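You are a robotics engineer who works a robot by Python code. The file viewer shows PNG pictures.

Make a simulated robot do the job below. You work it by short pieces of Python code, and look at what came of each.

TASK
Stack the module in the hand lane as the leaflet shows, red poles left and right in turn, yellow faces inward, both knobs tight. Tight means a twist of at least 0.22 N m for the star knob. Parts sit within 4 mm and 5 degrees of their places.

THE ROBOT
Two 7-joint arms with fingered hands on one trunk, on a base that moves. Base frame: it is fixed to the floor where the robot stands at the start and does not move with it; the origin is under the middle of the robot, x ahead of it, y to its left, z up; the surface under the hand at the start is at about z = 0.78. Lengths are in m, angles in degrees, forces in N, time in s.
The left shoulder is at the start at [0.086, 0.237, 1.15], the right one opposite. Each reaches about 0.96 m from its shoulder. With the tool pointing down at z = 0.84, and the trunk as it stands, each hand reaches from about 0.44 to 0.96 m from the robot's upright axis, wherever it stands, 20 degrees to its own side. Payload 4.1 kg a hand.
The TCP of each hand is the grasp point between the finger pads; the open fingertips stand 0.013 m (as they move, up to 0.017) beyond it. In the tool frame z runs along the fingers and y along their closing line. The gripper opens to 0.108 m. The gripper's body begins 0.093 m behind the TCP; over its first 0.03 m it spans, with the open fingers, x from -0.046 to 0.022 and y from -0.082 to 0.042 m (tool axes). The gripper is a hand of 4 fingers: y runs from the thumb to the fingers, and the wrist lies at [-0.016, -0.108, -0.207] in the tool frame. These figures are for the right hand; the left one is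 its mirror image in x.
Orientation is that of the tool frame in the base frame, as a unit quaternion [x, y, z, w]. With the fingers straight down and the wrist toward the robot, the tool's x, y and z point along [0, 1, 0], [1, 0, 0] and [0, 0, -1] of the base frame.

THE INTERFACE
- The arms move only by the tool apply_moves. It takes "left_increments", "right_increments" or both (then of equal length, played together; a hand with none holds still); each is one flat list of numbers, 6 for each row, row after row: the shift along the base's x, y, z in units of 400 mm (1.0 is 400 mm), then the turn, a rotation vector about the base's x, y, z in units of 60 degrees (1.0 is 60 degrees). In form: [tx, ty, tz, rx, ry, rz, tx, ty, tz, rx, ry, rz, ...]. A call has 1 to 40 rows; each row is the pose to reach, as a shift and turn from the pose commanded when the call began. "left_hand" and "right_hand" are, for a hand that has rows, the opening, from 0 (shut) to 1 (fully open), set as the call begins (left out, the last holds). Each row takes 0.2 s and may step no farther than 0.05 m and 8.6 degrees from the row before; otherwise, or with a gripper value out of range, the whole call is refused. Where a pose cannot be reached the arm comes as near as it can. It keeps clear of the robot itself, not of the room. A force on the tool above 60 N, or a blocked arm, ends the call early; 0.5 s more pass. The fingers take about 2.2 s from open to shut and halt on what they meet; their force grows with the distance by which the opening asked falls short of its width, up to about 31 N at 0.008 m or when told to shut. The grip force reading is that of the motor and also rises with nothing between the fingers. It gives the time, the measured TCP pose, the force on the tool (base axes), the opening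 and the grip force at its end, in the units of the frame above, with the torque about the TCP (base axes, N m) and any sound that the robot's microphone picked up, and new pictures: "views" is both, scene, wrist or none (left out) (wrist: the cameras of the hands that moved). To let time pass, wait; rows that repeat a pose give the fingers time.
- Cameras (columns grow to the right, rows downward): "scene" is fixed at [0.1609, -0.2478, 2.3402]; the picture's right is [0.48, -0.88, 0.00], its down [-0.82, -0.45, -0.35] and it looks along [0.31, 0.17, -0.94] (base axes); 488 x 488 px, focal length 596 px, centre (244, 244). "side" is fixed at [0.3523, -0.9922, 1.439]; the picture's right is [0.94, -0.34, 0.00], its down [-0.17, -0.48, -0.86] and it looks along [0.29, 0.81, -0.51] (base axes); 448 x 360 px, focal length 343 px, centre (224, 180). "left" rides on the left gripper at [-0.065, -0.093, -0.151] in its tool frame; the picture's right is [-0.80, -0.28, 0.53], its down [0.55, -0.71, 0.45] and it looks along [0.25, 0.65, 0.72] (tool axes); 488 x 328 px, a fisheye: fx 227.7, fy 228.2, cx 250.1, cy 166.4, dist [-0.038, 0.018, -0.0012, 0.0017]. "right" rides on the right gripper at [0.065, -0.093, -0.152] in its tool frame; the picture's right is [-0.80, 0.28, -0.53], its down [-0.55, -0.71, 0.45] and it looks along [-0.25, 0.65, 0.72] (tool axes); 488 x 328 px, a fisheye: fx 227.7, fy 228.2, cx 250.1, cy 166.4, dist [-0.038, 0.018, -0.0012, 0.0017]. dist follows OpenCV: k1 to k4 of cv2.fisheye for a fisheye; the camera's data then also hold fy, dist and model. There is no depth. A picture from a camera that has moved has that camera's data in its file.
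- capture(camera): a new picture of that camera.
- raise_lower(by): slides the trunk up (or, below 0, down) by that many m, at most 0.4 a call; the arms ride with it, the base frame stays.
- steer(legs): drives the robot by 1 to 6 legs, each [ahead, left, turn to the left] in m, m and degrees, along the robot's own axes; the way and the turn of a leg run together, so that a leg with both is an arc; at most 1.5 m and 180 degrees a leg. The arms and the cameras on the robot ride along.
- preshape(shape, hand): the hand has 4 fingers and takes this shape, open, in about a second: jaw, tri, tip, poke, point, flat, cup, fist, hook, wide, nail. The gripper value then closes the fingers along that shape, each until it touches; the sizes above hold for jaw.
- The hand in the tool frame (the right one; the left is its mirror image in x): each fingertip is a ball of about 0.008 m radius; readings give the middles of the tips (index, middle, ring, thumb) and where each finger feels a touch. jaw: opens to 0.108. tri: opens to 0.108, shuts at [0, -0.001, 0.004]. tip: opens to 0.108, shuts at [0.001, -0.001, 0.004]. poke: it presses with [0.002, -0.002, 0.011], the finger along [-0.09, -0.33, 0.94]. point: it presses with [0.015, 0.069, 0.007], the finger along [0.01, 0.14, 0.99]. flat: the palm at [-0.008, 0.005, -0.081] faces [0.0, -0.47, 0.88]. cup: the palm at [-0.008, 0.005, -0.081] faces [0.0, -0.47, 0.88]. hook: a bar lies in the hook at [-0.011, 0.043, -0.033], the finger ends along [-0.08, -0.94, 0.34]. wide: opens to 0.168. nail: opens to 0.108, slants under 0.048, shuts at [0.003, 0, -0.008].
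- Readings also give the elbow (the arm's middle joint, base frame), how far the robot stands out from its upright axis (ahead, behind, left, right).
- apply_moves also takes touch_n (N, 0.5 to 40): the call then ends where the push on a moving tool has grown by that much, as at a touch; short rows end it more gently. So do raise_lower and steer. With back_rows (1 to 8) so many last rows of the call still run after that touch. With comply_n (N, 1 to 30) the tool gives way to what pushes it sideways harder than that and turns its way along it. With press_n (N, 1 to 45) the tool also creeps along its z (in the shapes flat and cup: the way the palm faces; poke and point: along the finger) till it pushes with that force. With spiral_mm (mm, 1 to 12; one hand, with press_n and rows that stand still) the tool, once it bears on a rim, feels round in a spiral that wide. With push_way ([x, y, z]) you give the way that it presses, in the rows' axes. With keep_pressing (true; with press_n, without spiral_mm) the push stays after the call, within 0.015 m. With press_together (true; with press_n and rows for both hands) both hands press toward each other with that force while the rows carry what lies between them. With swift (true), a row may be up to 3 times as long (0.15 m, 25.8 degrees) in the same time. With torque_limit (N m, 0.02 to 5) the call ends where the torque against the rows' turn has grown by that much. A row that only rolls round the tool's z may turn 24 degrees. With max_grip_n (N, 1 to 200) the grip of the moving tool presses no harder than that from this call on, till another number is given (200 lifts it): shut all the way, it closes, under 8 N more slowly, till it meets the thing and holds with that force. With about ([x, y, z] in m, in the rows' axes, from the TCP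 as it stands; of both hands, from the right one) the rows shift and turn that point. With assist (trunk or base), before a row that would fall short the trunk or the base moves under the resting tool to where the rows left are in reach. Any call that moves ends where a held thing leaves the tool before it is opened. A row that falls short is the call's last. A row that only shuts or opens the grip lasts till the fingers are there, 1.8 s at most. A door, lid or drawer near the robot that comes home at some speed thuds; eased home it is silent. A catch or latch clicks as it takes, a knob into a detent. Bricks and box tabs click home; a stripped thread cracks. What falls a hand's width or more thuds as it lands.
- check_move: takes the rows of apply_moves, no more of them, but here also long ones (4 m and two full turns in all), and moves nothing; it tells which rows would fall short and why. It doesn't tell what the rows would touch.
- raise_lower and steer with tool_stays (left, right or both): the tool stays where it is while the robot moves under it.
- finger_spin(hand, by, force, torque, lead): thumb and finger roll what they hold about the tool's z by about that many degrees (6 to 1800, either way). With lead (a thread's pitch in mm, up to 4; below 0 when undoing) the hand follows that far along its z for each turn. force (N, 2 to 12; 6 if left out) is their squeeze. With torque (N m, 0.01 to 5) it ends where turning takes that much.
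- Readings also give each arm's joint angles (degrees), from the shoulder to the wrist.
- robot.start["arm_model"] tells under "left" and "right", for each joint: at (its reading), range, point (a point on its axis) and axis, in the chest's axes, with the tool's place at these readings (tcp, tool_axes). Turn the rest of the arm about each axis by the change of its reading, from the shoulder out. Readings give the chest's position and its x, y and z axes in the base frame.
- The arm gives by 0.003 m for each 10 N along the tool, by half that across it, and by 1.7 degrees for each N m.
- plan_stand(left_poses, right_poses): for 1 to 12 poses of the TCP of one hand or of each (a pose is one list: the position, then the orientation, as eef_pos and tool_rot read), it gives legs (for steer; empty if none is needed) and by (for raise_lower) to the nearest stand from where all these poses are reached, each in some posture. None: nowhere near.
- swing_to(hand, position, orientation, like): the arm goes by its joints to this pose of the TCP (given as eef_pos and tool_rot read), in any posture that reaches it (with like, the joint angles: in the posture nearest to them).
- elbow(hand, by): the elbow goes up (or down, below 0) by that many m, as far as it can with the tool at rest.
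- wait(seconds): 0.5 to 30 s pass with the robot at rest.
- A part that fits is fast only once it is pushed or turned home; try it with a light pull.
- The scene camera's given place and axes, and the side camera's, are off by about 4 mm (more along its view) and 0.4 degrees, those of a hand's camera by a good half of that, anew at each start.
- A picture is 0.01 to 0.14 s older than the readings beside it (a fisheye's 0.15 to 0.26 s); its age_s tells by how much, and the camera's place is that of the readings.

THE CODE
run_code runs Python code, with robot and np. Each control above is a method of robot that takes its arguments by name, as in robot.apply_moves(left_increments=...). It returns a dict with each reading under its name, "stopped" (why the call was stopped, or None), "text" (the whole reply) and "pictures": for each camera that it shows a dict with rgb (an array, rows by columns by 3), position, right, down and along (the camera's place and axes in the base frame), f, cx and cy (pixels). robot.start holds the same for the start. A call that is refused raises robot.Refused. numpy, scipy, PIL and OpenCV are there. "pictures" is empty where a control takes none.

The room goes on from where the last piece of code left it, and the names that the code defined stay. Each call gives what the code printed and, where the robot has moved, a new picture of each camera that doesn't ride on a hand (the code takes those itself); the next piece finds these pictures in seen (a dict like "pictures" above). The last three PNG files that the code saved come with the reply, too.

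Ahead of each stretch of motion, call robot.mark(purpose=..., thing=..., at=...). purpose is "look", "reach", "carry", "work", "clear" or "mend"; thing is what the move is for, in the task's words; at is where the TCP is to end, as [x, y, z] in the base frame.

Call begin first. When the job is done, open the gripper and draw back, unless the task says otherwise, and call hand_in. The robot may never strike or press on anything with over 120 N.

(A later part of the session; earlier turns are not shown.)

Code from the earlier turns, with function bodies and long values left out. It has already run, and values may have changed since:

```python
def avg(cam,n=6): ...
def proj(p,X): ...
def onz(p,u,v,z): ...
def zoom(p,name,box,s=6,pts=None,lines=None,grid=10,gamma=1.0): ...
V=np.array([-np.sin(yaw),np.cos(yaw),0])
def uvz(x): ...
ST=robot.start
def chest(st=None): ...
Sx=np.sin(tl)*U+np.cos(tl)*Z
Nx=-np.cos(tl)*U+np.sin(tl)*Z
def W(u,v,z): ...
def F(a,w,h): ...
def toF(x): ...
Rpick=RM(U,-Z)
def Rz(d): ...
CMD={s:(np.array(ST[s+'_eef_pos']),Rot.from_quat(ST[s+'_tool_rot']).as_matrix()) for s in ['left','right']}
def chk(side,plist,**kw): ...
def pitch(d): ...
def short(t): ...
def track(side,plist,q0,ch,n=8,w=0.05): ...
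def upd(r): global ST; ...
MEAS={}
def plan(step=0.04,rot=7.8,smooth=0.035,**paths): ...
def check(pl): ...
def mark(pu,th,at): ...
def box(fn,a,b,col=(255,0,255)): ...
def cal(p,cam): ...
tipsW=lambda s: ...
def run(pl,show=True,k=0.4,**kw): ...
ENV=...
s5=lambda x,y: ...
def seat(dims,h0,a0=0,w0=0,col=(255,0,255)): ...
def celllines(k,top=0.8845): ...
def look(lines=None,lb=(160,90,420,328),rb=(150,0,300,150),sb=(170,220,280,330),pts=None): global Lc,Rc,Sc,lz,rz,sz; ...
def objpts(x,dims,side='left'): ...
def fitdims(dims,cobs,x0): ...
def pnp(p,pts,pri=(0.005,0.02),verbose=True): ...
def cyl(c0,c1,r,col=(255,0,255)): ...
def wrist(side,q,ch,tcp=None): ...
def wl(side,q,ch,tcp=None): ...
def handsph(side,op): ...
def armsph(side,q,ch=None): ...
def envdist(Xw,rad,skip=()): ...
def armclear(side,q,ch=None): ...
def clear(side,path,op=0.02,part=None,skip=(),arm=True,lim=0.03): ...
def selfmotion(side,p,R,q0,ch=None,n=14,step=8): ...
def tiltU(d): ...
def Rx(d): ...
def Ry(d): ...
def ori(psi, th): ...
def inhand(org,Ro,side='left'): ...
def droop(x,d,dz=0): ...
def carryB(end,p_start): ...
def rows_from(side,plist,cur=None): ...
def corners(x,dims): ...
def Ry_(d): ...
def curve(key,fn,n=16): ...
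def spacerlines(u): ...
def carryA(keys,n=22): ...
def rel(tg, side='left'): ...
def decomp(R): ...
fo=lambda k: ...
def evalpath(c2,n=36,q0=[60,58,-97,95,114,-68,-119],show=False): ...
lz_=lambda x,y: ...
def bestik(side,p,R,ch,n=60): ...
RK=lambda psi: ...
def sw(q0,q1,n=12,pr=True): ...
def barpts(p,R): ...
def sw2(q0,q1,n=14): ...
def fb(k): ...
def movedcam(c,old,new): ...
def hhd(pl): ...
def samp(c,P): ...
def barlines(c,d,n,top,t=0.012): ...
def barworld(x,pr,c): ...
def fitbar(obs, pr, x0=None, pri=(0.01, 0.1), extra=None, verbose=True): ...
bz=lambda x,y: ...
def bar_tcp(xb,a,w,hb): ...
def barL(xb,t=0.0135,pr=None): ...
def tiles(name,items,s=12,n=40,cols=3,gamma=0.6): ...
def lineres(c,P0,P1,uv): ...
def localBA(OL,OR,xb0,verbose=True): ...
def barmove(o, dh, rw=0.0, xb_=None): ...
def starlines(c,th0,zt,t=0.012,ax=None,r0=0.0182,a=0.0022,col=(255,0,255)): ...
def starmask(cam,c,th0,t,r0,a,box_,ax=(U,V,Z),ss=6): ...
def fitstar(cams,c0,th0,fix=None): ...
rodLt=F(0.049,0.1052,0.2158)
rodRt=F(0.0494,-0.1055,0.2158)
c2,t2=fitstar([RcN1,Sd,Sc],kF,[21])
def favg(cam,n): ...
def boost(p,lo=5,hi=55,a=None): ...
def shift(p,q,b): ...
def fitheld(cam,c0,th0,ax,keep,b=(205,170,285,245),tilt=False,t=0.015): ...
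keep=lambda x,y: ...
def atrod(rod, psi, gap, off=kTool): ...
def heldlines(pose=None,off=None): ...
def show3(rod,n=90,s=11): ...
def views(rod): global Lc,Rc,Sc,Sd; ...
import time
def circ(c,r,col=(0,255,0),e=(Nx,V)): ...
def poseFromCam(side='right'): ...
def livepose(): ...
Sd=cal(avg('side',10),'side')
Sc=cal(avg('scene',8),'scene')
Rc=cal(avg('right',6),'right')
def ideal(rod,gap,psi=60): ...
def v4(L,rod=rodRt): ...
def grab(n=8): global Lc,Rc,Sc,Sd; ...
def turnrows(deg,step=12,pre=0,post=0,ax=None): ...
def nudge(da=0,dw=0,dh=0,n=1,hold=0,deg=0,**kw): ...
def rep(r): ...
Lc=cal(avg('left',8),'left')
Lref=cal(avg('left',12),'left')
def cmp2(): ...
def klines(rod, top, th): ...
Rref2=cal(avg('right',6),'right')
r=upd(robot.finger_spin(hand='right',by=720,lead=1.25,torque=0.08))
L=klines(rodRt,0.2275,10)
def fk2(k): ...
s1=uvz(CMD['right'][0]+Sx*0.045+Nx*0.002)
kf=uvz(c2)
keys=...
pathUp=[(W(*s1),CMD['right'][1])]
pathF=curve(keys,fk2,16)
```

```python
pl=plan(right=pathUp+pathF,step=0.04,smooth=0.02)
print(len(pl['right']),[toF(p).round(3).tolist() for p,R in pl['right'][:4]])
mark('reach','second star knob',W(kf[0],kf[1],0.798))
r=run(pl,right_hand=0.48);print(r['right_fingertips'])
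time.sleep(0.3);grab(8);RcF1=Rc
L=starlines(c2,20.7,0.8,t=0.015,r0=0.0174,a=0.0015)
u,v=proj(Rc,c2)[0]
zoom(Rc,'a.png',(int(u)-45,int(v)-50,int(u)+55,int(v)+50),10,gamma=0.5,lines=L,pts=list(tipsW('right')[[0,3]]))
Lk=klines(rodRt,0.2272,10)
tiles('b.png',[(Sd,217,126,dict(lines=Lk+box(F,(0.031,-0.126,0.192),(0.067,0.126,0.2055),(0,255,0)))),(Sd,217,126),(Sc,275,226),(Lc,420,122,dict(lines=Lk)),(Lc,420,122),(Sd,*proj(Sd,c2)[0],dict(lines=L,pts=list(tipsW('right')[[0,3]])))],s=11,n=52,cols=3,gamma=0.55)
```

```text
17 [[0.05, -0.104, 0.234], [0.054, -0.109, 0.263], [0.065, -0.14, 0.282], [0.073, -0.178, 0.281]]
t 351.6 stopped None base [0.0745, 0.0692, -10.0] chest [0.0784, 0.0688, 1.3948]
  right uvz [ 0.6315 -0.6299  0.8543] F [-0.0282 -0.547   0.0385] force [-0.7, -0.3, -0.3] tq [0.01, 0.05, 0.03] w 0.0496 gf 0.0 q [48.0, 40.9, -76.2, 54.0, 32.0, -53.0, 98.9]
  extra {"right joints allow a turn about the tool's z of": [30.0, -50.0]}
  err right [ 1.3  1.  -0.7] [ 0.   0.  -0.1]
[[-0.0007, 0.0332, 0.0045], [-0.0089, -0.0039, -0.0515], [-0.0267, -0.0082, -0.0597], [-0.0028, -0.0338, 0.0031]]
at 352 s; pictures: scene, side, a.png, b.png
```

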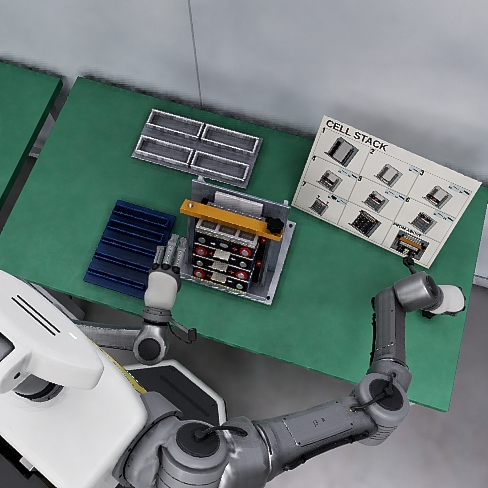

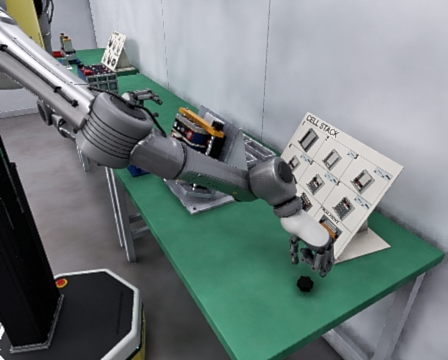

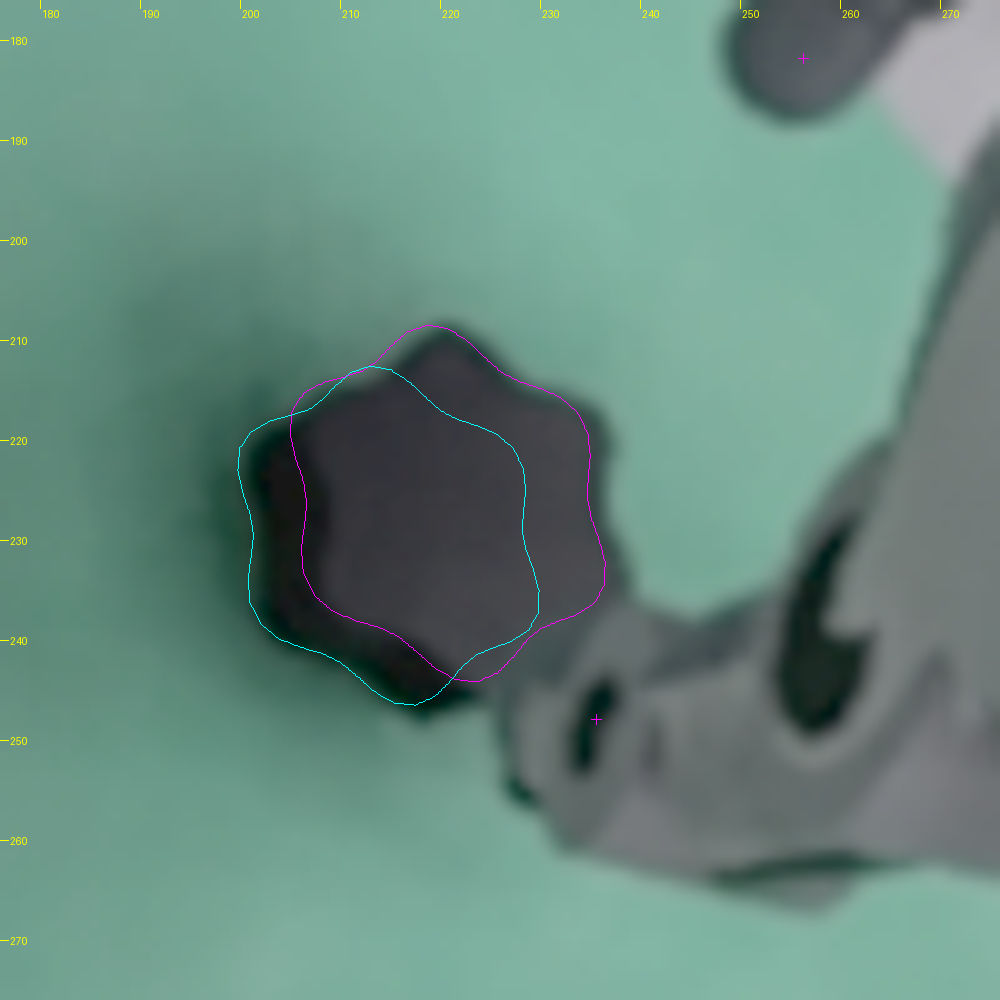

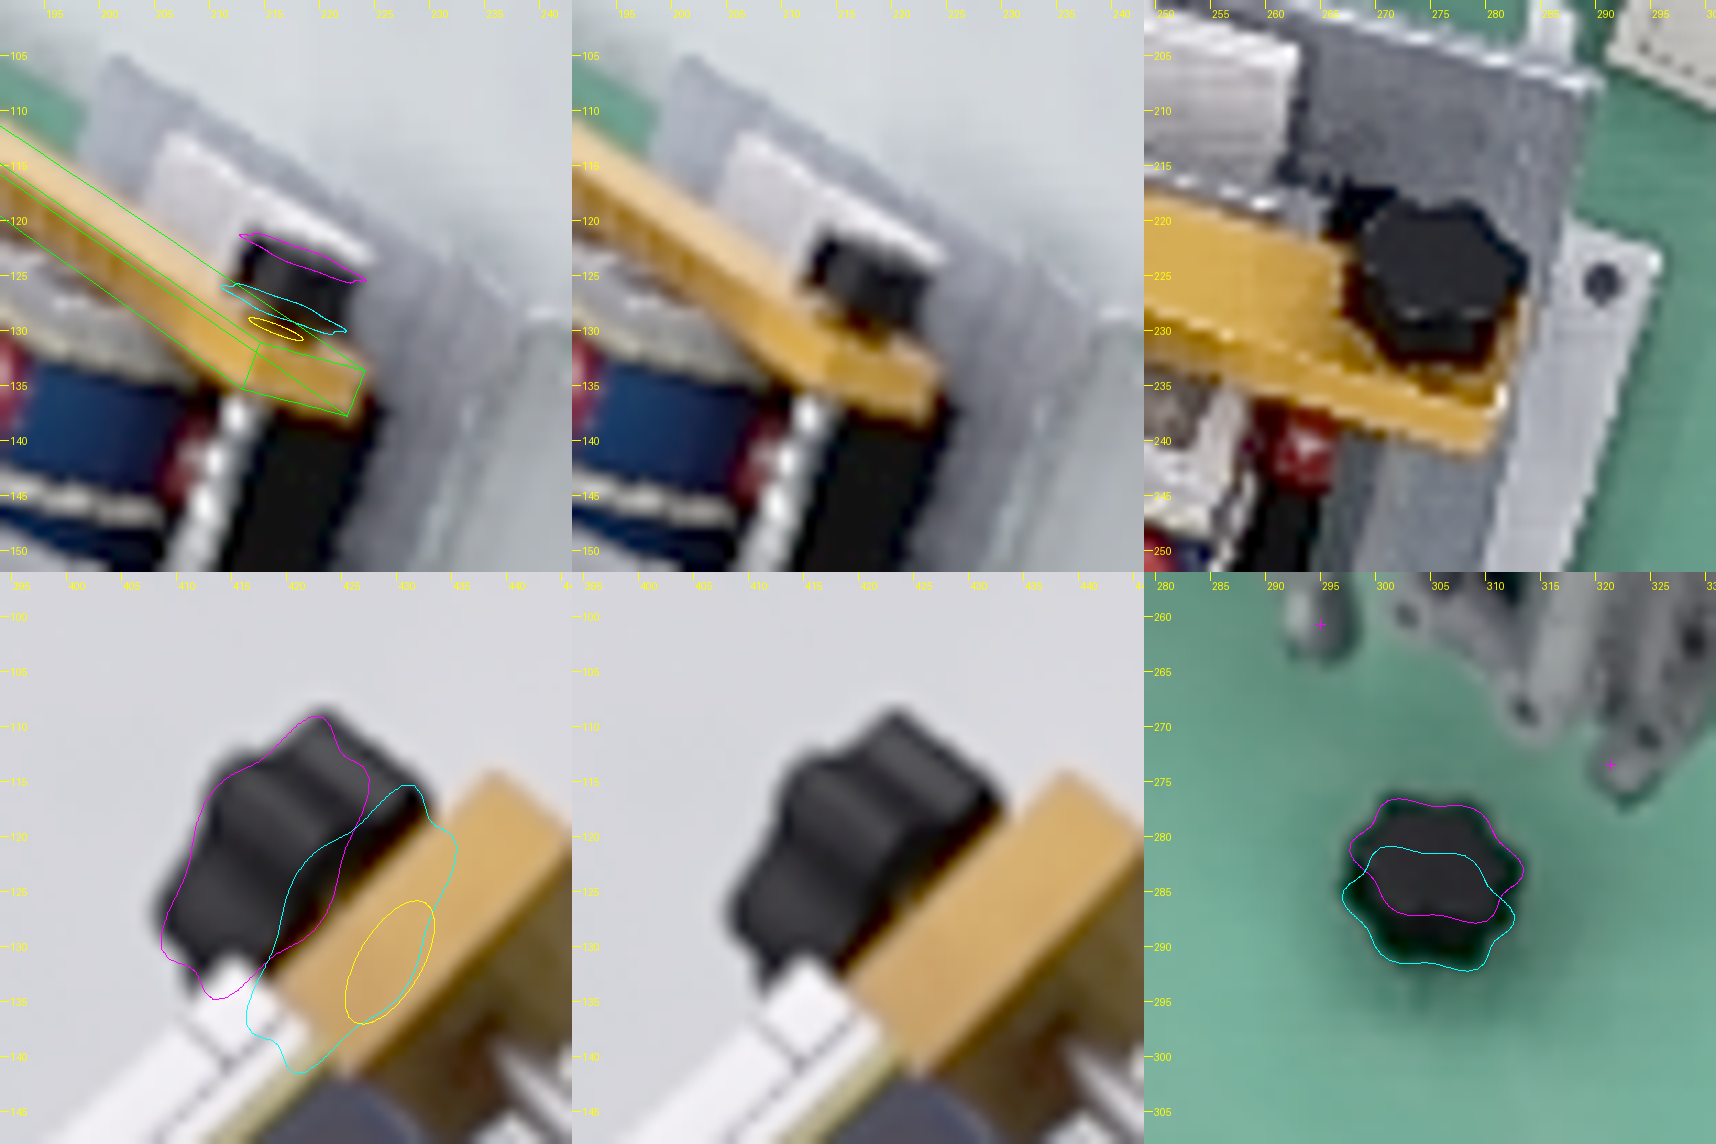

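```python
u,v=proj(Rc,c2)[0];kFc=onz(Rc,u+1.6,v+0.6,c2[2]);lp=livepose()
print(uvz(kFc),lp[1].T@(kFc-lp[0]),uvz(lp[0]),uvz(CMD['right'][0]))
want=np.array([-0.0005,0.0005,0])
d=kFc-lp[1]@want-lp[0];d[2]=0.7978-lp[0][2]
print(uvz(d))
p,R=CMD['right']
r=run(plan(right=[(p+d+[0,0,0.022],R),(p+d,R)],step=0.018),right_hand=0.42,k=0)
time.sleep(0.5);Rc=cal(avg('right',8),'right');lp=livepose();print('live',uvz(lp[0]),'knob in tool',lp[1].T@(kFc-lp[0]))
L=starlines(lp[0]+lp[1]@np.array([-0.001,0,-0.0026]),20.7,0.8,t=0.015,r0=0.0174,a=0.0015)
zoom(Rc,'a.png',(200,160,310,280),9,gamma=0.5,pts=list(lp[0]+np.array(r['right_fingertips'])[[0,3]]@lp[1].T),lines=L)
```

```text
[ 0.6284 -0.6315  0.8003] [-0.0039 -0.0002  0.0529] [ 0.6321 -0.6302  0.8531] [ 0.6306 -0.6303  0.8547]
[-0.0034 -0.0006 -0.0553]
t 353.6 stopped None base [0.0745, 0.0692, -10.0] chest [0.0783, 0.0688, 1.3948]
  right uvz [ 0.627  -0.6313  0.7999] F [-0.0469 -0.5484 -0.0127] force [0.2, 0.2, 0.4] tq [-0.06, -0.02, 0.0] w 0.0465 gf 0.1 q [46.4, 32.6, -77.3, 38.2, 31.9, -44.4, 97.2]
  extra {"right joints allow a turn about the tool's z of": [10.0, -40.0]}
  err right [-0.1 -0.3  0.5] [ 0.    0.   -0.06]
live [ 0.6269 -0.6303  0.7998] knob in tool [ 0.001   0.0017 -0.0005]
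at 354 s; pictures: scene, side, a.png
```

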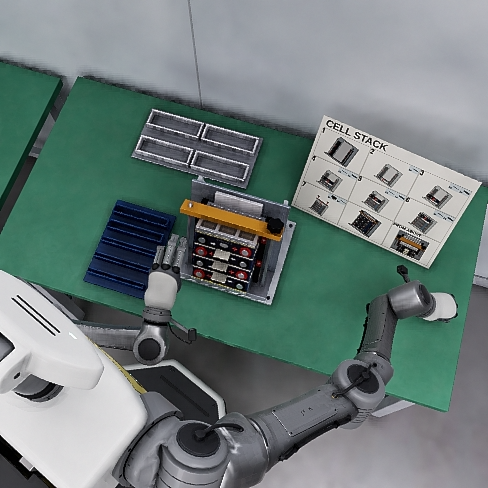

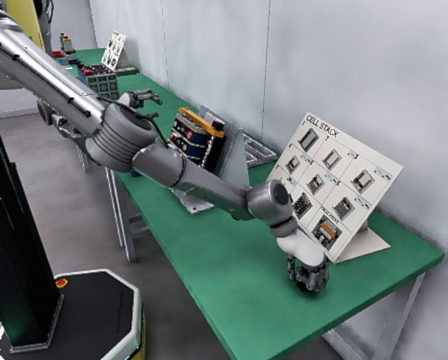

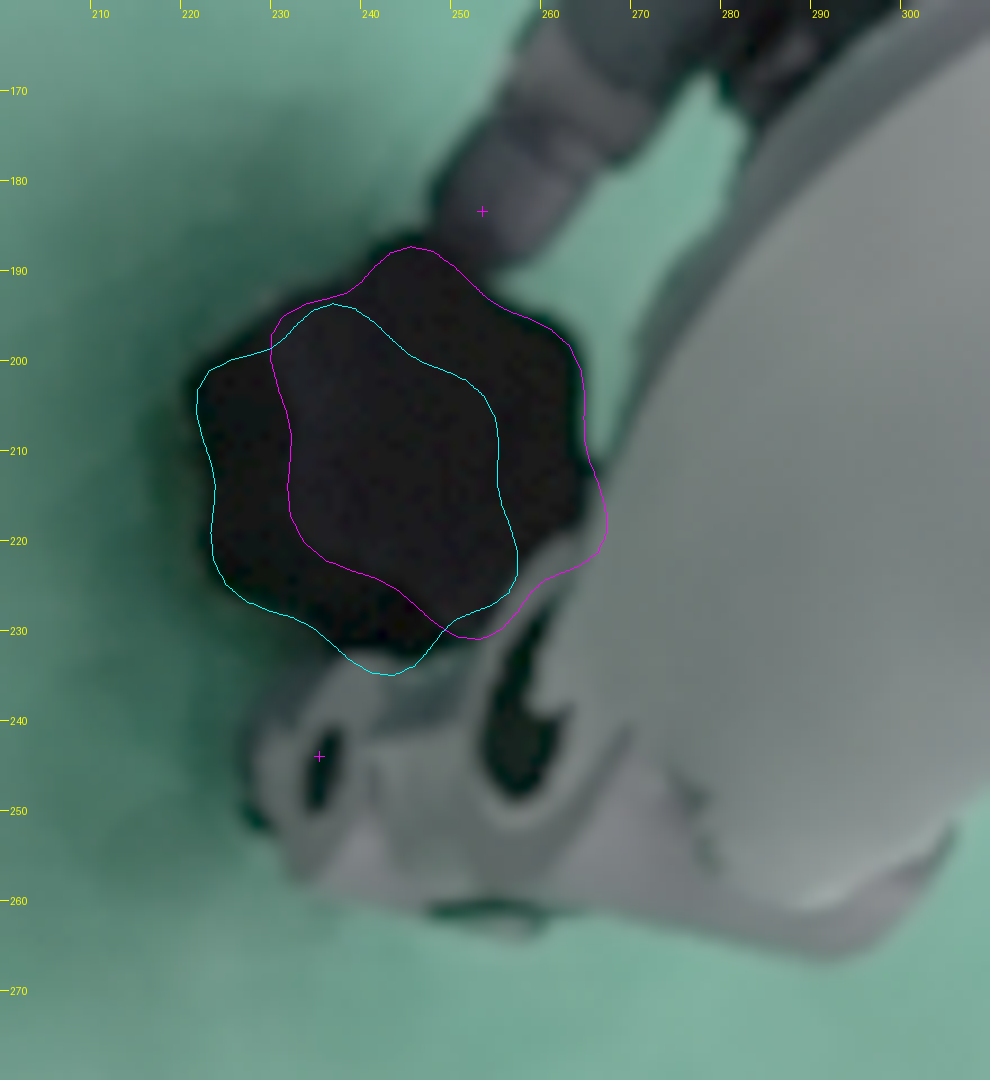

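```python
p,R=CMD['right']
r=run({'right':[(p+[0,0,-0.001]+R[:,0]*0.0005,R)]*2+[(p+[0,0,-0.001]+R[:,0]*0.0005,R)]},right_hand=0.228,k=0);print(r['right_fingertips'],r.get('right_touch'))
time.sleep(0.6);Rc=cal(avg('right',8),'right');lp=livepose();RcF3=Rc
kTool2=np.array([0.0,0.0,-0.0026])
L=starlines(lp[0]+lp[1]@kTool2,20.7,0.8,t=0.015,r0=0.0174,a=0.0015)
zoom(Rc,'a.png',(200,160,310,280),9,gamma=0.5,lines=L)
```

```text
t 354.7 stopped None base [0.0745, 0.0691, -10.0] chest [0.0785, 0.0688, 1.3948]
  right uvz [ 0.6271 -0.6305  0.7987] F [-0.0475 -0.5476 -0.0138] force [0.5, -0.2, 0.2] tq [0.05, 0.02, -0.01] w 0.0331 gf 30.6 q [46.5, 32.1, -77.4, 37.3, 32.2, -43.9, 96.8]
  extra {'left_mean force': [-0.02, -0.03, 0.11], 'right_mean force': [0.2, 0.28, 0.04], 'right_touch': [[0.0003, 0.0192, 0.0037], None, None, [0.0, -0.0183, 0.0024]], "right joints allow a turn about the tool's z of": [10.0, -40.0]}
  err right [-0.6  0.2  0.3] [ 0.    0.   -0.06]
[[0.0011, 0.0227, 0.0043], [-0.0092, -0.0045, -0.056], [-0.0271, -0.0081, -0.0641], [-0.0016, -0.0225, 0.0016]] [[0.0003, 0.0192, 0.0037], None, None, [0.0, -0.0183, 0.0024]]
at 355 s; pictures: scene, side, a.png
```

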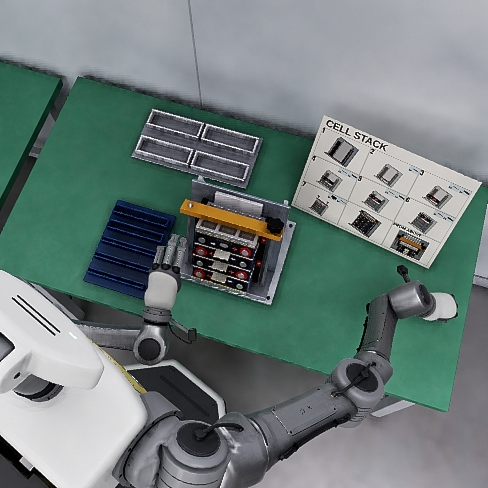

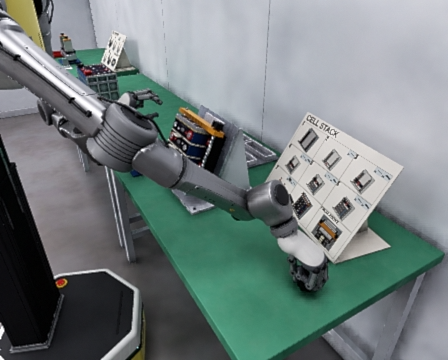

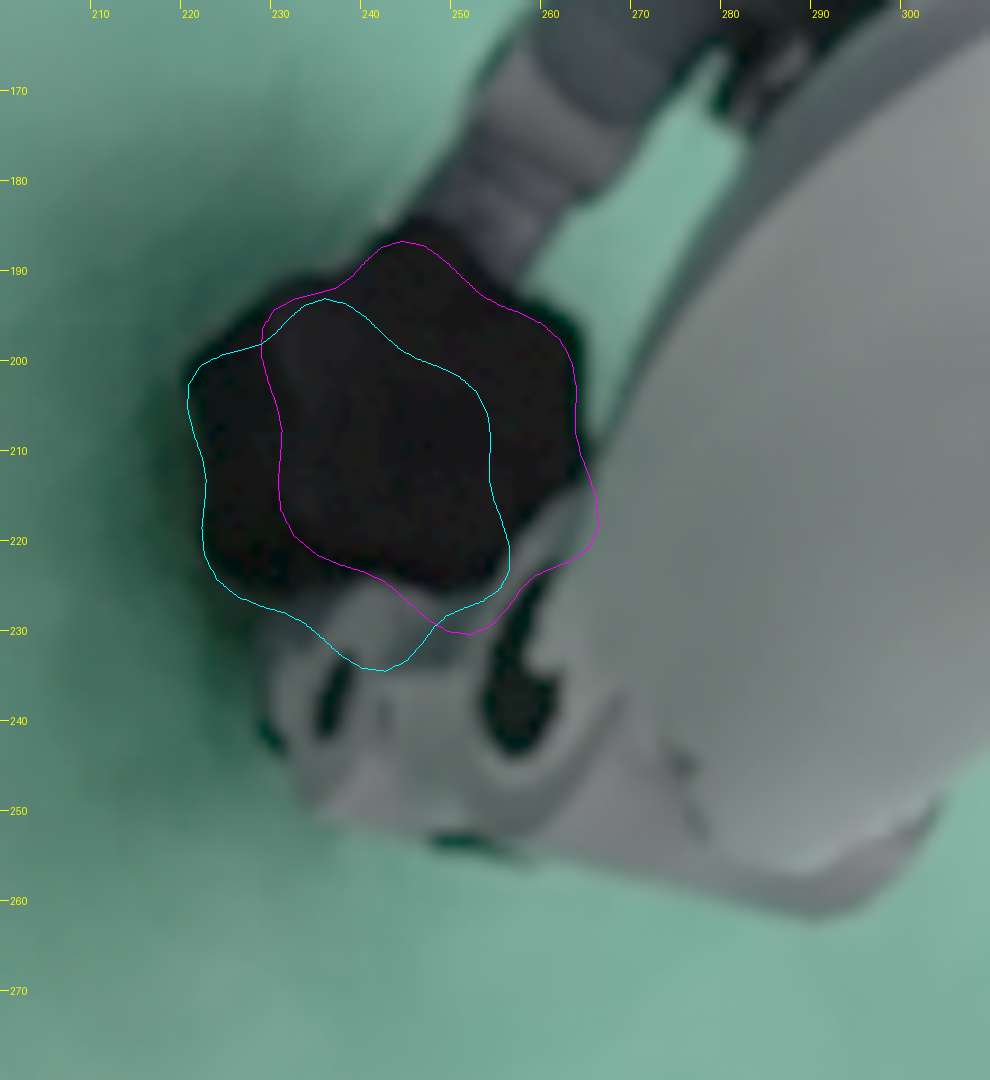

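```python
kTool=np.array([0.0008,0.0003,-0.0035])
ENV['knobR']=('F',(0.029,-0.126,0.2055),(0.069,-0.085,0.228))
k0=list(uvz(CMD['right'][0]))+[-68.5,0,0]
res={}
for psi0 in (45,60):
    hv=atrod(rodLt,psi0,0.024,kTool);ke=uvz(hv[0])
    keys=[k0,[k0[0]-0.002,k0[1]+0.004,0.85,-66,0,0],[0.61,-0.53,1.0,-42,6,0],[0.615,-0.34,1.115,-8,15,0],[0.648,-0.15,1.135,psi0*0.55,22,0],[ke[0]+0.008,ke[1]-0.035,ke[2]+0.026,psi0-3,24.4,0],list(ke)+[psi0,24.7,0]]
    path=curve(keys,fk2,24);res[psi0]=path
    print(psi0,clear('right',path,0.033,lim=0.05,skip=('table',)))
    turn=[atrod(rodLt,p,-0.003,kTool) for p in range(psi0,-121,-30)]
    print(short(chk('right',path[1::2]+turn)))
    for t,p in zip(track('right',path[1::2]+turn,ST['right_joint angles'],chest(),n=3),[None]*12+list(range(psi0,-121,-30))): print('  ',p,t)
```

```text
45 {'hand-back': (29.8, 1.0), 'hand-rodL': (35.1, 1.0), 'hand-gusL3': (31.4, 1.0), 'hand-barS': (40.8, 1.0), 'q_end': [78.0, 16.0, -75.0, 85.0, 88.0, -64.0, 21.0], 'minmargin': 31}
right hand would fall short: row 18 (row 18: the arm would meet the robot's body; short by 0.001 m and 16.0 degrees; no clear posture reaches the last pose from here; it does with the base 0.071 m ahead and 0.071 to the left; it does with the tool turned by [18.0, -23.0, -6.0] degrees about the base axes; with assist the robot looks for a place from which the rows are in reach)
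   None (array([ 47.,  35., -77.,  42.,  32., -46.,  97.]), 37, np.float64(0.0), array([ 0.29, -0.44,  1.19]))
   None (array([ 47.,  41., -75.,  54.,  31., -52.,  97.]), 45, np.float64(0.0), array([ 0.27, -0.47,  1.21]))
   None (array([ 48.,  51., -75.,  76.,  32., -59.,  93.]), 56, np.float64(0.0), array([ 0.23, -0.52,  1.25]))
   None (array([ 53.,  59., -75.,  95.,  39., -65.,  83.]), 49, np.float64(0.0), array([ 0.22, -0.54,  1.3 ]))
   None (array([ 61.,  61., -75., 107.,  49., -70.,  72.]), 37, np.float64(0.0), array([ 0.24, -0.55,  1.35]))
   None (array([ 69.,  57., -74., 113.,  61., -72.,  61.]), 31, np.float64(0.0), array([ 0.28, -0.53,  1.37]))
   None (array([ 74.,  48., -73., 109.,  72., -71.,  49.]), 32, np.float64(0.0), array([ 0.33, -0.49,  1.37]))
   None (array([ 77.,  37., -72., 102.,  81., -70.,  37.]), 37, np.float64(0.0), array([ 0.38, -0.44,  1.37]))
   None (array([ 78.,  27., -72.,  94.,  86., -68.,  28.]), 44, np.float64(0.0), array([ 0.42, -0.38,  1.36]))
   None (array([ 79.,  20., -72.,  88.,  88., -67.,  22.]), 43, np.float64(0.0), array([ 0.44, -0.34,  1.35]))
   None (array([ 79.,  17., -73.,  85.,  88., -65.,  21.]), 40, np.float64(0.0), array([ 0.44, -0.32,  1.34]))
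   None (array([ 78.,  16., -74.,  85.,  88., -64.,  21.]), 39, np.float64(0.0), array([ 0.44, -0.32,  1.33]))
   45 (array([ 76.,  16., -76.,  87.,  85., -62.,  22.]), 39, np.float64(0.0), array([ 0.44, -0.32,  1.32]))
   15 (array([ 80.,  15., -83.,  93.,  71., -69.,  62.]), 38, np.float64(0.0), array([ 0.45, -0.31,  1.34]))
   -15 (array([ 85.,   9., -87.,  90.,  70., -84.,  92.]), 31, np.float64(0.0), array([ 0.46, -0.26,  1.36]))
   -45 (array([ 90.,  -0., -90.,  78.,  78., -97., 115.]), 18, np.float64(0.0), array([ 0.47, -0.2 ,  1.37]))
   -75 (array([  94.,  -12.,  -94.,   56.,   93., -107.,  131.]), 8, np.float64(0.0), array([ 0.46, -0.11,  1.37]))
   -105 (array([  91.,  -23.,  -91.,   15.,   91., -115.,  136.]), 0, np.float64(0.215), array([ 0.44, -0.05,  1.34]))
60 {'hand-back': (32.8, 1.0), 'hand-rodL': (35.4, 1.0), 'hand-gusL3': (33.7, 1.0), 'hand-barS': (40.9, 1.0), 'q_end': [77.0, 14.0, -71.0, 79.0, 98.0, -66.0, -1.0], 'minmargin': 31}
right hand would fall short: row 19 (row 19: the arm would meet the robot's body; short by 0.001 m and 30.0 degrees; no clear posture reaches the last pose from here; it does with the base 0.071 m ahead and 0.071 to the left; it does with the tool turned by [12.0, -27.0, -3.0] degrees about the base axes; with assist the robot looks for a place from which the rows are in reach)
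   None (array([ 47.,  35., -77.,  42.,  32., -46.,  97.]), 37, np.float64(0.0), array([ 0.29, -0.44,  1.19]))
   None (array([ 47.,  41., -75.,  54.,  31., -52.,  97.]), 45, np.float64(0.0), array([ 0.27, -0.47,  1.21]))
   None (array([ 48.,  51., -75.,  76.,  32., -59.,  93.]), 56, np.float64(0.0), array([ 0.23, -0.52,  1.25]))
   None (array([ 53.,  59., -75.,  95.,  39., -65.,  83.]), 49, np.float64(0.0), array([ 0.22, -0.54,  1.3 ]))
   None (array([ 61.,  61., -75., 107.,  49., -70.,  72.]), 37, np.float64(0.0), array([ 0.24, -0.55,  1.35]))
   None (array([ 69.,  57., -74., 113.,  61., -72.,  61.]), 31, np.float64(0.0), array([ 0.28, -0.53,  1.37]))
   None (array([ 73.,  48., -73., 109.,  74., -69.,  44.]), 32, np.float64(0.0), array([ 0.33, -0.49,  1.37]))
   None (array([ 77.,  37., -71.,  99.,  86., -68.,  26.]), 38, np.float64(0.0), array([ 0.38, -0.44,  1.37]))
   None (array([ 77.,  26., -69.,  90.,  94., -68.,  11.]), 47, np.float64(0.0), array([ 0.42, -0.38,  1.35]))
   None (array([ 78.,  18., -69.,  81.,  98., -68.,   1.]), 41, np.float64(0.0), array([ 0.44, -0.33,  1.34]))
   None (array([ 77.,  15., -69.,  78.,  98., -67.,  -1.]), 38, np.float64(0.0), array([ 0.45, -0.31,  1.33]))
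   None (array([ 77.,  14., -71.,  79.,  98., -66.,  -1.]), 37, np.float64(0.0), array([ 0.45, -0.31,  1.32]))
   60 (array([ 75.,  14., -72.,  80.,  96., -64.,  -0.]), 37, np.float64(0.0), array([ 0.44, -0.31,  1.31]))
   30 (array([ 80.,  17., -82.,  91.,  78., -62.,  44.]), 39, np.float64(0.0), array([ 0.45, -0.32,  1.34]))
   0 (array([ 84.,  13., -87.,  92.,  70., -74.,  79.]), 36, np.float64(0.0), array([ 0.46, -0.29,  1.36]))
   -30 (array([ 89.,   5., -90.,  85.,  75., -89., 105.]), 26, np.float64(0.0), array([ 0.47, -0.23,  1.37]))
   -60 (array([  93.,   -5.,  -93.,   69.,   87., -101.,  124.]), 14, np.float64(0.0), array([ 0.47, -0.16,  1.38]))
   -90 (array([  94.,  -22.,  -99.,   35.,  100., -112.,  133.]), 1, np.float64(0.0), array([ 0.44, -0.06,  1.35]))
   -120 (array([  90.,  -16.,  -86.,   30.,   96., -115.,  160.]), 0, np.float64(0.141), array([ 0.45, -0.09,  1.35]))
at 355 s; pictures: scene, side
```

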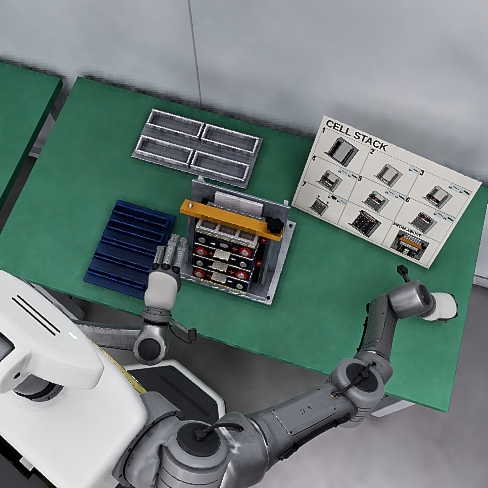

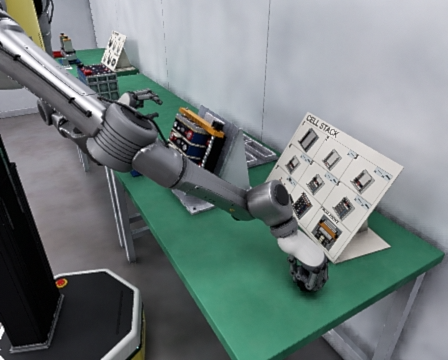

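```python
psi0=80
hv=atrod(rodLt,psi0,0.024,kTool);ke=uvz(hv[0])
keys=[k0,[k0[0]-0.002,k0[1]+0.004,0.85,-66,0,0],[0.61,-0.53,1.0,-40,6,0],[0.615,-0.34,1.115,0,15,0],[0.648,-0.15,1.135,psi0*0.6,22,0],[ke[0]+0.008,ke[1]-0.035,ke[2]+0.026,psi0-4,24.4,0],list(ke)+[psi0,24.7,0]]
path=curve(keys,fk2,24)
print(clear('right',path,0.033,lim=0.05,skip=('table',)))
turn=[atrod(rodLt,p,-0.003,kTool) for p in (80,110,140,110,80,50,20,-10,-40,-70)]
print(short(chk('right',path[1::2]+turn)))
hl=handsph('left',0.027);Pl=MEAS['left'][0]+hl[:,:3]@MEAS['left'][1].T
al=armsph('left',ST['left_joint angles'],chest());Pl=np.r_[Pl,al[:,:3]];rl=np.r_[hl[:,3],al[:,3]]
for t,ps in zip(track('right',path[1::2]+turn,ST['right_joint angles'],chest(),n=3)[12:],turn):
    hr=handsph('right',0.047);Pr=ps[0]+hr[:,:3]@ps[1].T;ar=armsph('right',t[0],chest());Pr=np.r_[Pr,ar[:,:3]];rr=np.r_[hr[:,3],ar[:,3]]
    d=np.linalg.norm(Pr[:,None]-Pl[None],axis=2)-rr[:,None]-rl[None]
    e=envdist(Pr,rr,());k=min(e,key=lambda k:e[k].min())
    print(t,round(d.min()*1000),k,round(e[k].min()*1000))
pl=plan(right=path,step=0.042,smooth=0.02);print(len(pl['right']),check(pl))
```

```text
{'hand-back': (38.8, 1.0), 'hand-rodL': (35.4, 1.0), 'hand-gusL3': (39.4, 1.0), 'hand-barS': (40.7, 1.0), 'q_end': [77.0, 9.0, -67.0, 65.0, 111.0, -74.0, -29.0], 'minmargin': 32}
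right hand would fall short: row 15, 16 (row 15: the arm is stretched; short by 0.001 m and 26.0 degrees; another posture of the arm reaches the last pose; with assist the robot looks for a place from which the rows are in reach)
(array([ 75.,  10., -68.,  67., 109., -72., -29.]), 32, np.float64(0.0), array([ 0.45, -0.28,  1.3 ])) 97 barS 14
(array([ 80.,  -6., -60.,  31., 116., -97., -71.]), 17, np.float64(0.0), array([ 0.46, -0.17,  1.32])) 89 barS 14
(array([  73.,  -11.,  -38.,   34.,   92., -115.,  -90.]), 0, np.float64(0.06), array([ 0.45, -0.15,  1.28])) 75 barS 14
(array([  73.,  -10.,  -37.,   34.,   91., -105.,  -68.]), 1, np.float64(0.037), array([ 0.45, -0.16,  1.28])) 89 barS 14
(array([ 62.,   1., -45.,  68.,  85., -90., -27.]), 15, np.float64(0.0), array([ 0.42, -0.25,  1.22])) 97 barS 14
(array([ 60.,   7., -52.,  84.,  69., -84.,  10.]), 27, np.float64(0.0), array([ 0.41, -0.28,  1.21])) 82 barS 14
(array([ 61.,   7., -59.,  90.,  54., -89.,  45.]), 26, np.float64(0.0), array([ 0.41, -0.28,  1.22])) 72 gusL3 9
(array([  65.,    3.,  -66.,   88.,   48., -101.,   75.]), 14, np.float64(0.0), array([ 0.43, -0.25,  1.24])) 71 gusL3 10
(array([  73.,   -3.,  -72.,   78.,   54., -112.,  103.]), 3, np.float64(0.0), array([ 0.45, -0.2 ,  1.27])) 79 barS 13
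(array([  85.,  -10.,  -82.,   60.,   75., -115.,  127.]), 0, np.float64(0.0), array([ 0.46, -0.14,  1.33])) 94 barS 13
24 every row is in reach
at 355 s; pictures: scene, side
```

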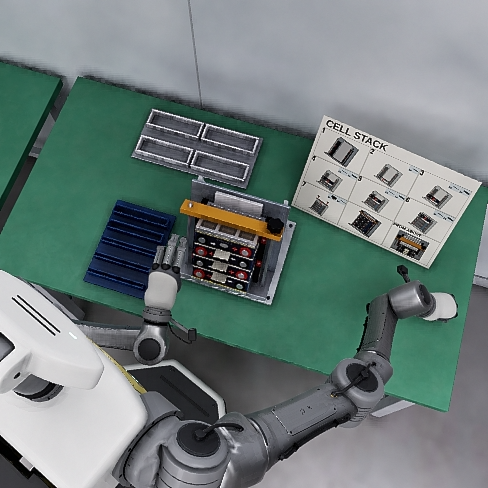

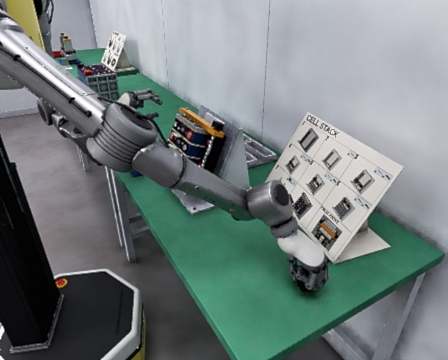

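```python
mark('carry','second star knob',atrod(rodLt,80,0,kTool)[0])
r=run(pl,k=0);print(r['right_fingertips'],r.get('right_touch'))
time.sleep(0.6);grab(10);lp=livepose()
boss=lp[0]+lp[1]@(kTool+[0,0,0.021]);print('boss live',toF(boss),'rod',toF(rodLt))
L=heldlines(lp)
sideL=np.cross(Sx,rodLt-Lc['position']);sideL/=np.linalg.norm(sideL)
rodlines=[(rodLt-Sx*0.028+s*0.004*sideL,rodLt-Sx*0.1+s*0.004*sideL,(0,255,0)) for s in (1,-1)]
zoom(Lc,'a.png',(255,180,335,275),13,gamma=0.55,lines=L+rodlines+circ(rodLt,0.004),grid=5)
zoom(Rc,'b.png',(195,175,275,250),13,gamma=0.6,lines=L,pts=[rodLt,rodLt-Sx*0.0103],grid=5)
tiles('c.png',[(Sd,*proj(Sd,boss)[0],dict(lines=L,pts=[rodLt])),(Sc,*proj(Sc,boss)[0],dict(lines=L,pts=[rodLt]))],s=16,n=48,cols=2,gamma=0.6)
for c in (Lc,Rc,Sd,Sc): print(proj(c,[boss,rodLt]).round(1).tolist())
```

```text
t 360.7 stopped None base [0.0745, 0.0692, -10.0] chest [0.0786, 0.0708, 1.3961]
  right uvz [0.6534 0.0223 1.085 ] F [0.0483 0.1052 0.2573] force [0.3, 0.1, -0.1] tq [-0.01, -0.03, 0.0] w 0.0307 gf 23.4 q [75.1, 9.9, -64.4, 68.1, 107.5, -75.2, -27.6]
  extra {'right_touch': [[0.0027, 0.0196, 0.0041], None, None, [-0.0003, -0.0172, 0.0025]], "right joints allow a turn about the tool's z of": [160.0, -30.0]}
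  err right [-0.1  0.5  0. ] [ 0.41 -0.04 -0.17]
[[0.0033, 0.0227, 0.004], [-0.0095, -0.0019, -0.0643], [-0.0268, -0.005, -0.0711], [-0.001, -0.0228, 0.0026]] [[0.0027, 0.0196, 0.0041], None, None, [-0.0003, -0.0172, 0.0025]]
boss live [0.048  0.1054 0.2402] rod [0.049  0.1052 0.2158]
[[292.0, 216.6], [297.6, 230.6]]
[[235.8, 214.3], [222.6, 221.2]]
[[190.2, 100.7], [187.6, 107.3]]
[[191.6, 194.9], [190.8, 202.9]]
at 361 s; pictures: scene, side, a.png, b.png, c.png
```

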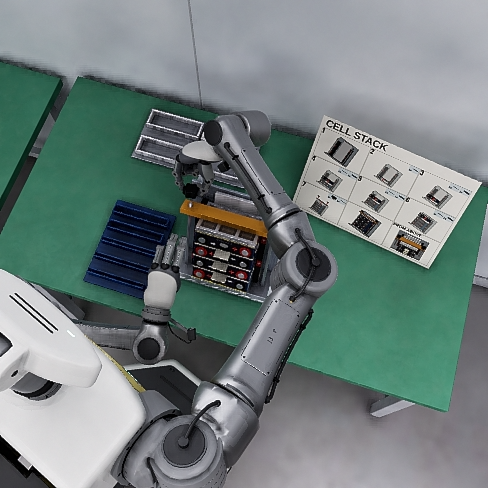

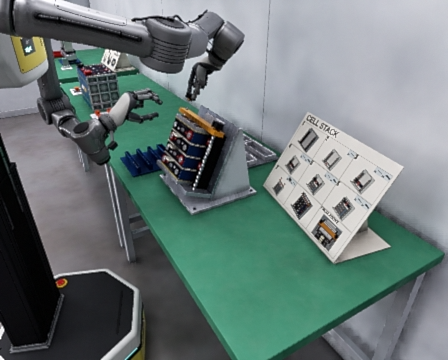

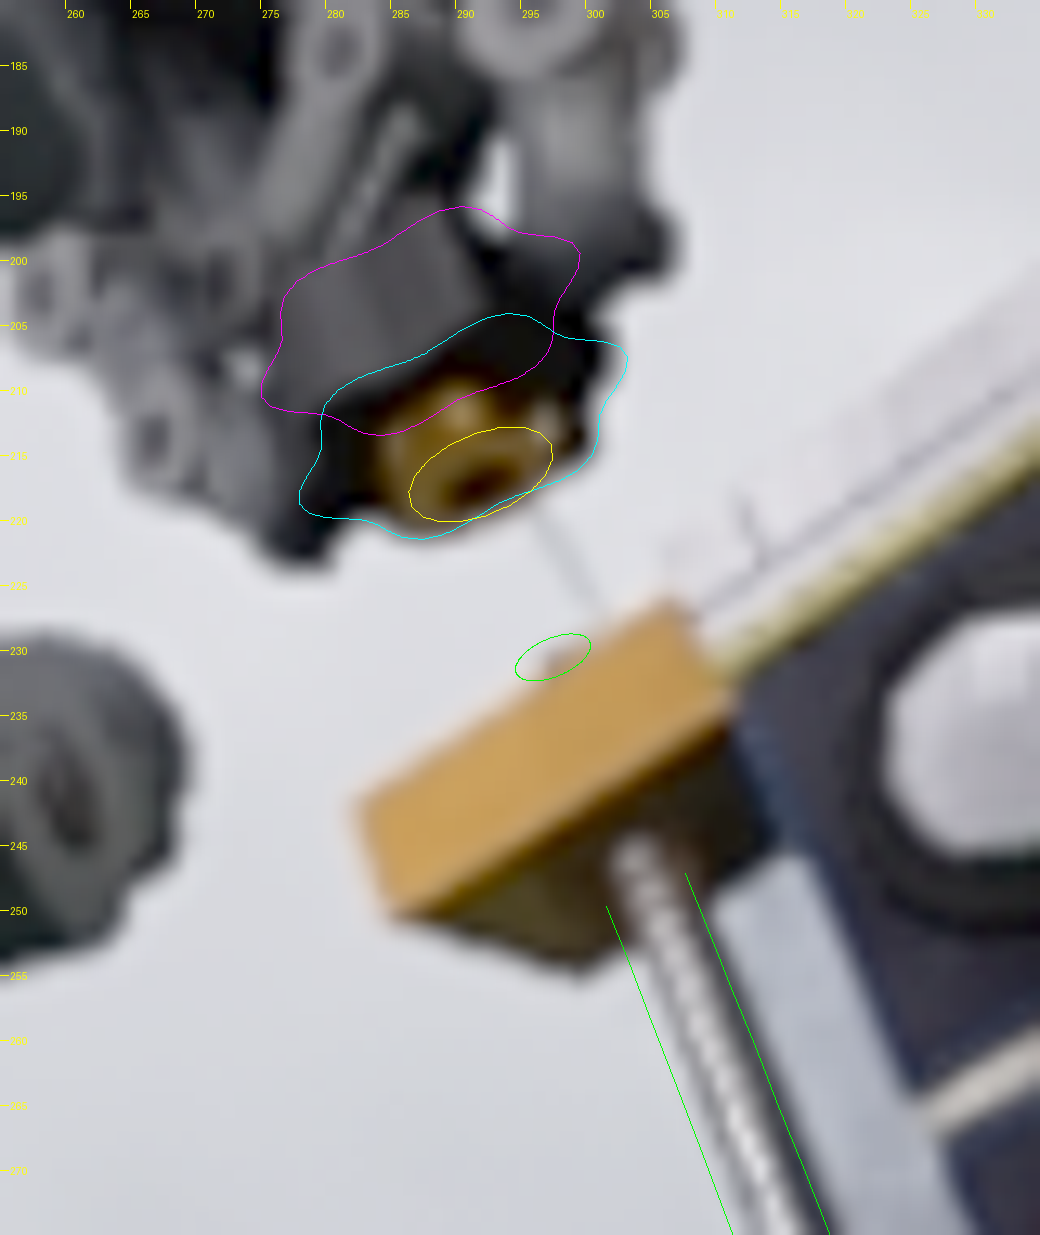

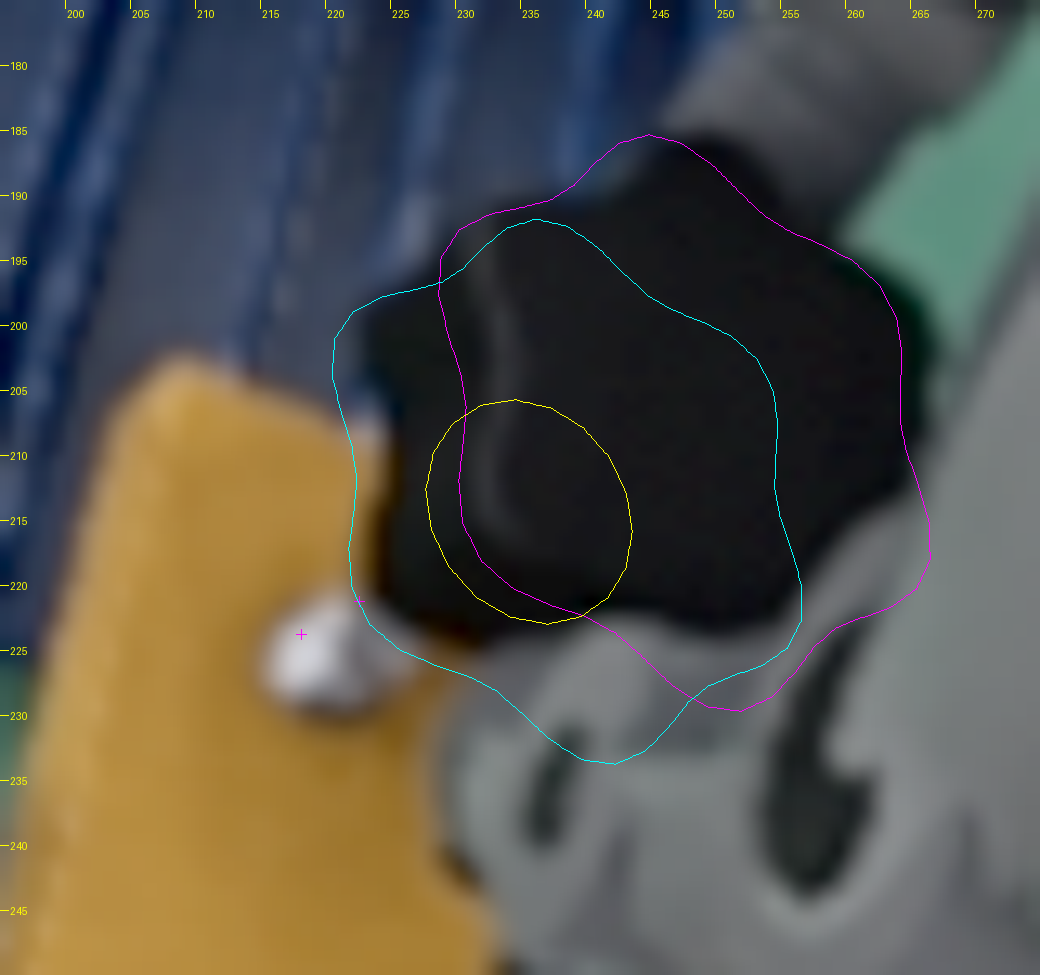

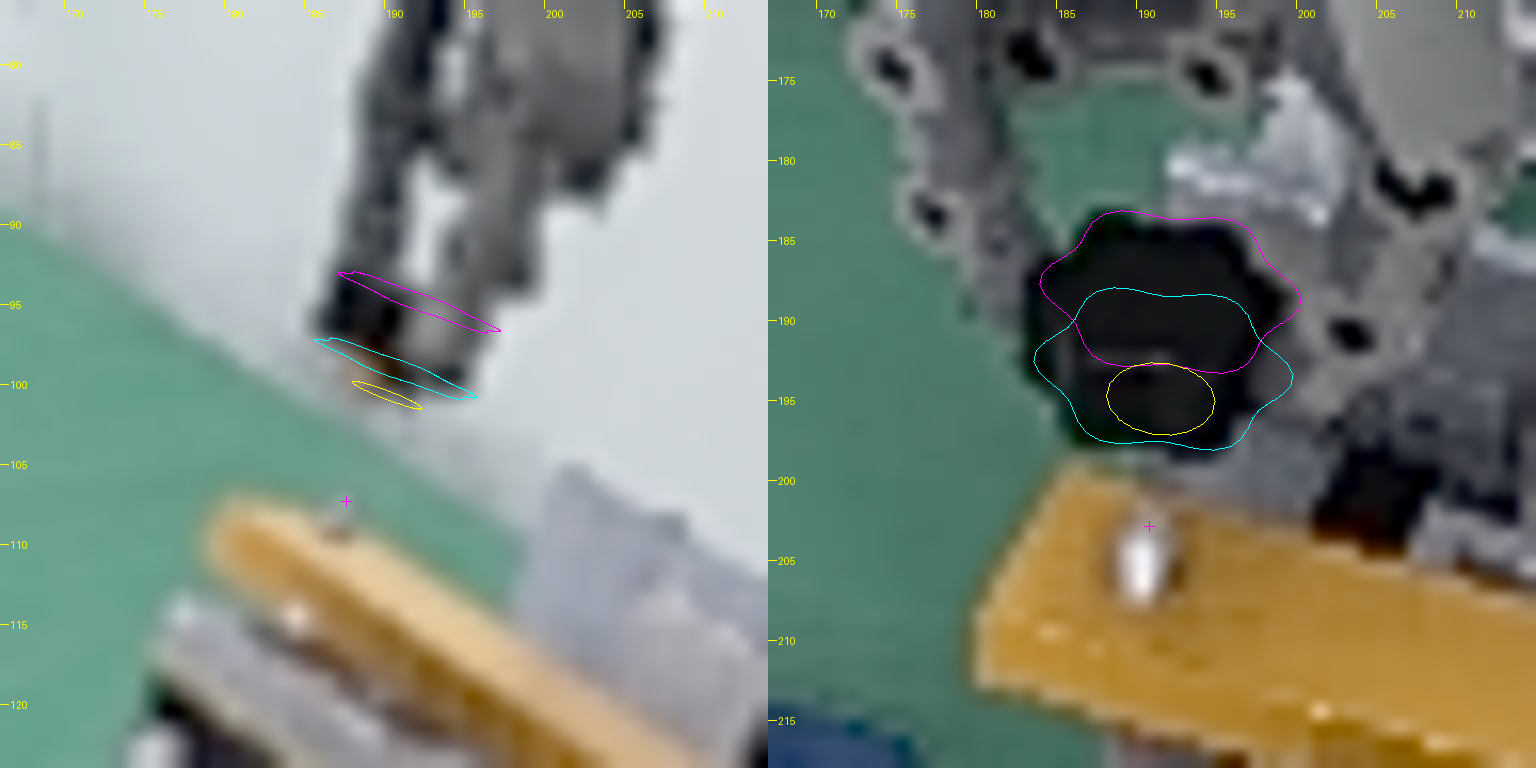

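```python
p,R=CMD['right'];d=Nx*0.0003-V*0.0016
r=run(plan(right=[(p+d-Sx*0.012,R),(p+d-Sx*0.022,R)],step=0.008,smooth=0),k=0)
time.sleep(0.6);grab(10);lp=livepose()
boss=lp[0]+lp[1]@(kTool+[0,0,0.021]);print('boss live',toF(boss),'rod',toF(rodLt))
rodLc=rodLt+0.0008*(-0.386*Nx-0.922*V)   # as the left camera sees the rod
rodlines=[(rodLc-Sx*0.028+s*0.004*sideL,rodLc-Sx*0.1+s*0.004*sideL,(0,255,0)) for s in (1,-1)]
L=klines(rodLc,0.2158+0.002+0.021,85)
zoom(Lc,'a.png',(262,195,335,275),14,gamma=0.55,lines=L+rodlines,grid=5)
L=klines(rodLt,0.2158+0.002+0.021,85)
tiles('c.png',[(Sd,*proj(Sd,boss)[0],dict(lines=L,pts=[rodLt])),(Sc,*proj(Sc,boss)[0],dict(lines=L,pts=[rodLt]))],s=16,n=48,cols=2,gamma=0.6)
```

```text
t 362.0 stopped None base [0.0745, 0.0691, -10.0] chest [0.0786, 0.0708, 1.3963]
  right uvz [0.6436 0.0191 1.0668] F [0.0496 0.102  0.2367] force [-0.7, 0.0, -0.6] tq [-0.01, 0.03, 0.0] w 0.0301 gf 21.5 q [73.7, 10.9, -66.4, 70.1, 107.4, -73.1, -27.7]
  extra {'right_touch': [[0.0, 0.019, 0.0041], None, None, [-0.0008, -0.0176, 0.0032]], "right joints allow a turn about the tool's z of": [170.0, -30.0]}
  err right [-0.1 -1.2  1.7] [ 0.41 -0.04 -0.17]
boss live [0.0495 0.1028 0.2199] rod [0.049  0.1052 0.2158]
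at 362 s; pictures: scene, side, a.png, c.png
```

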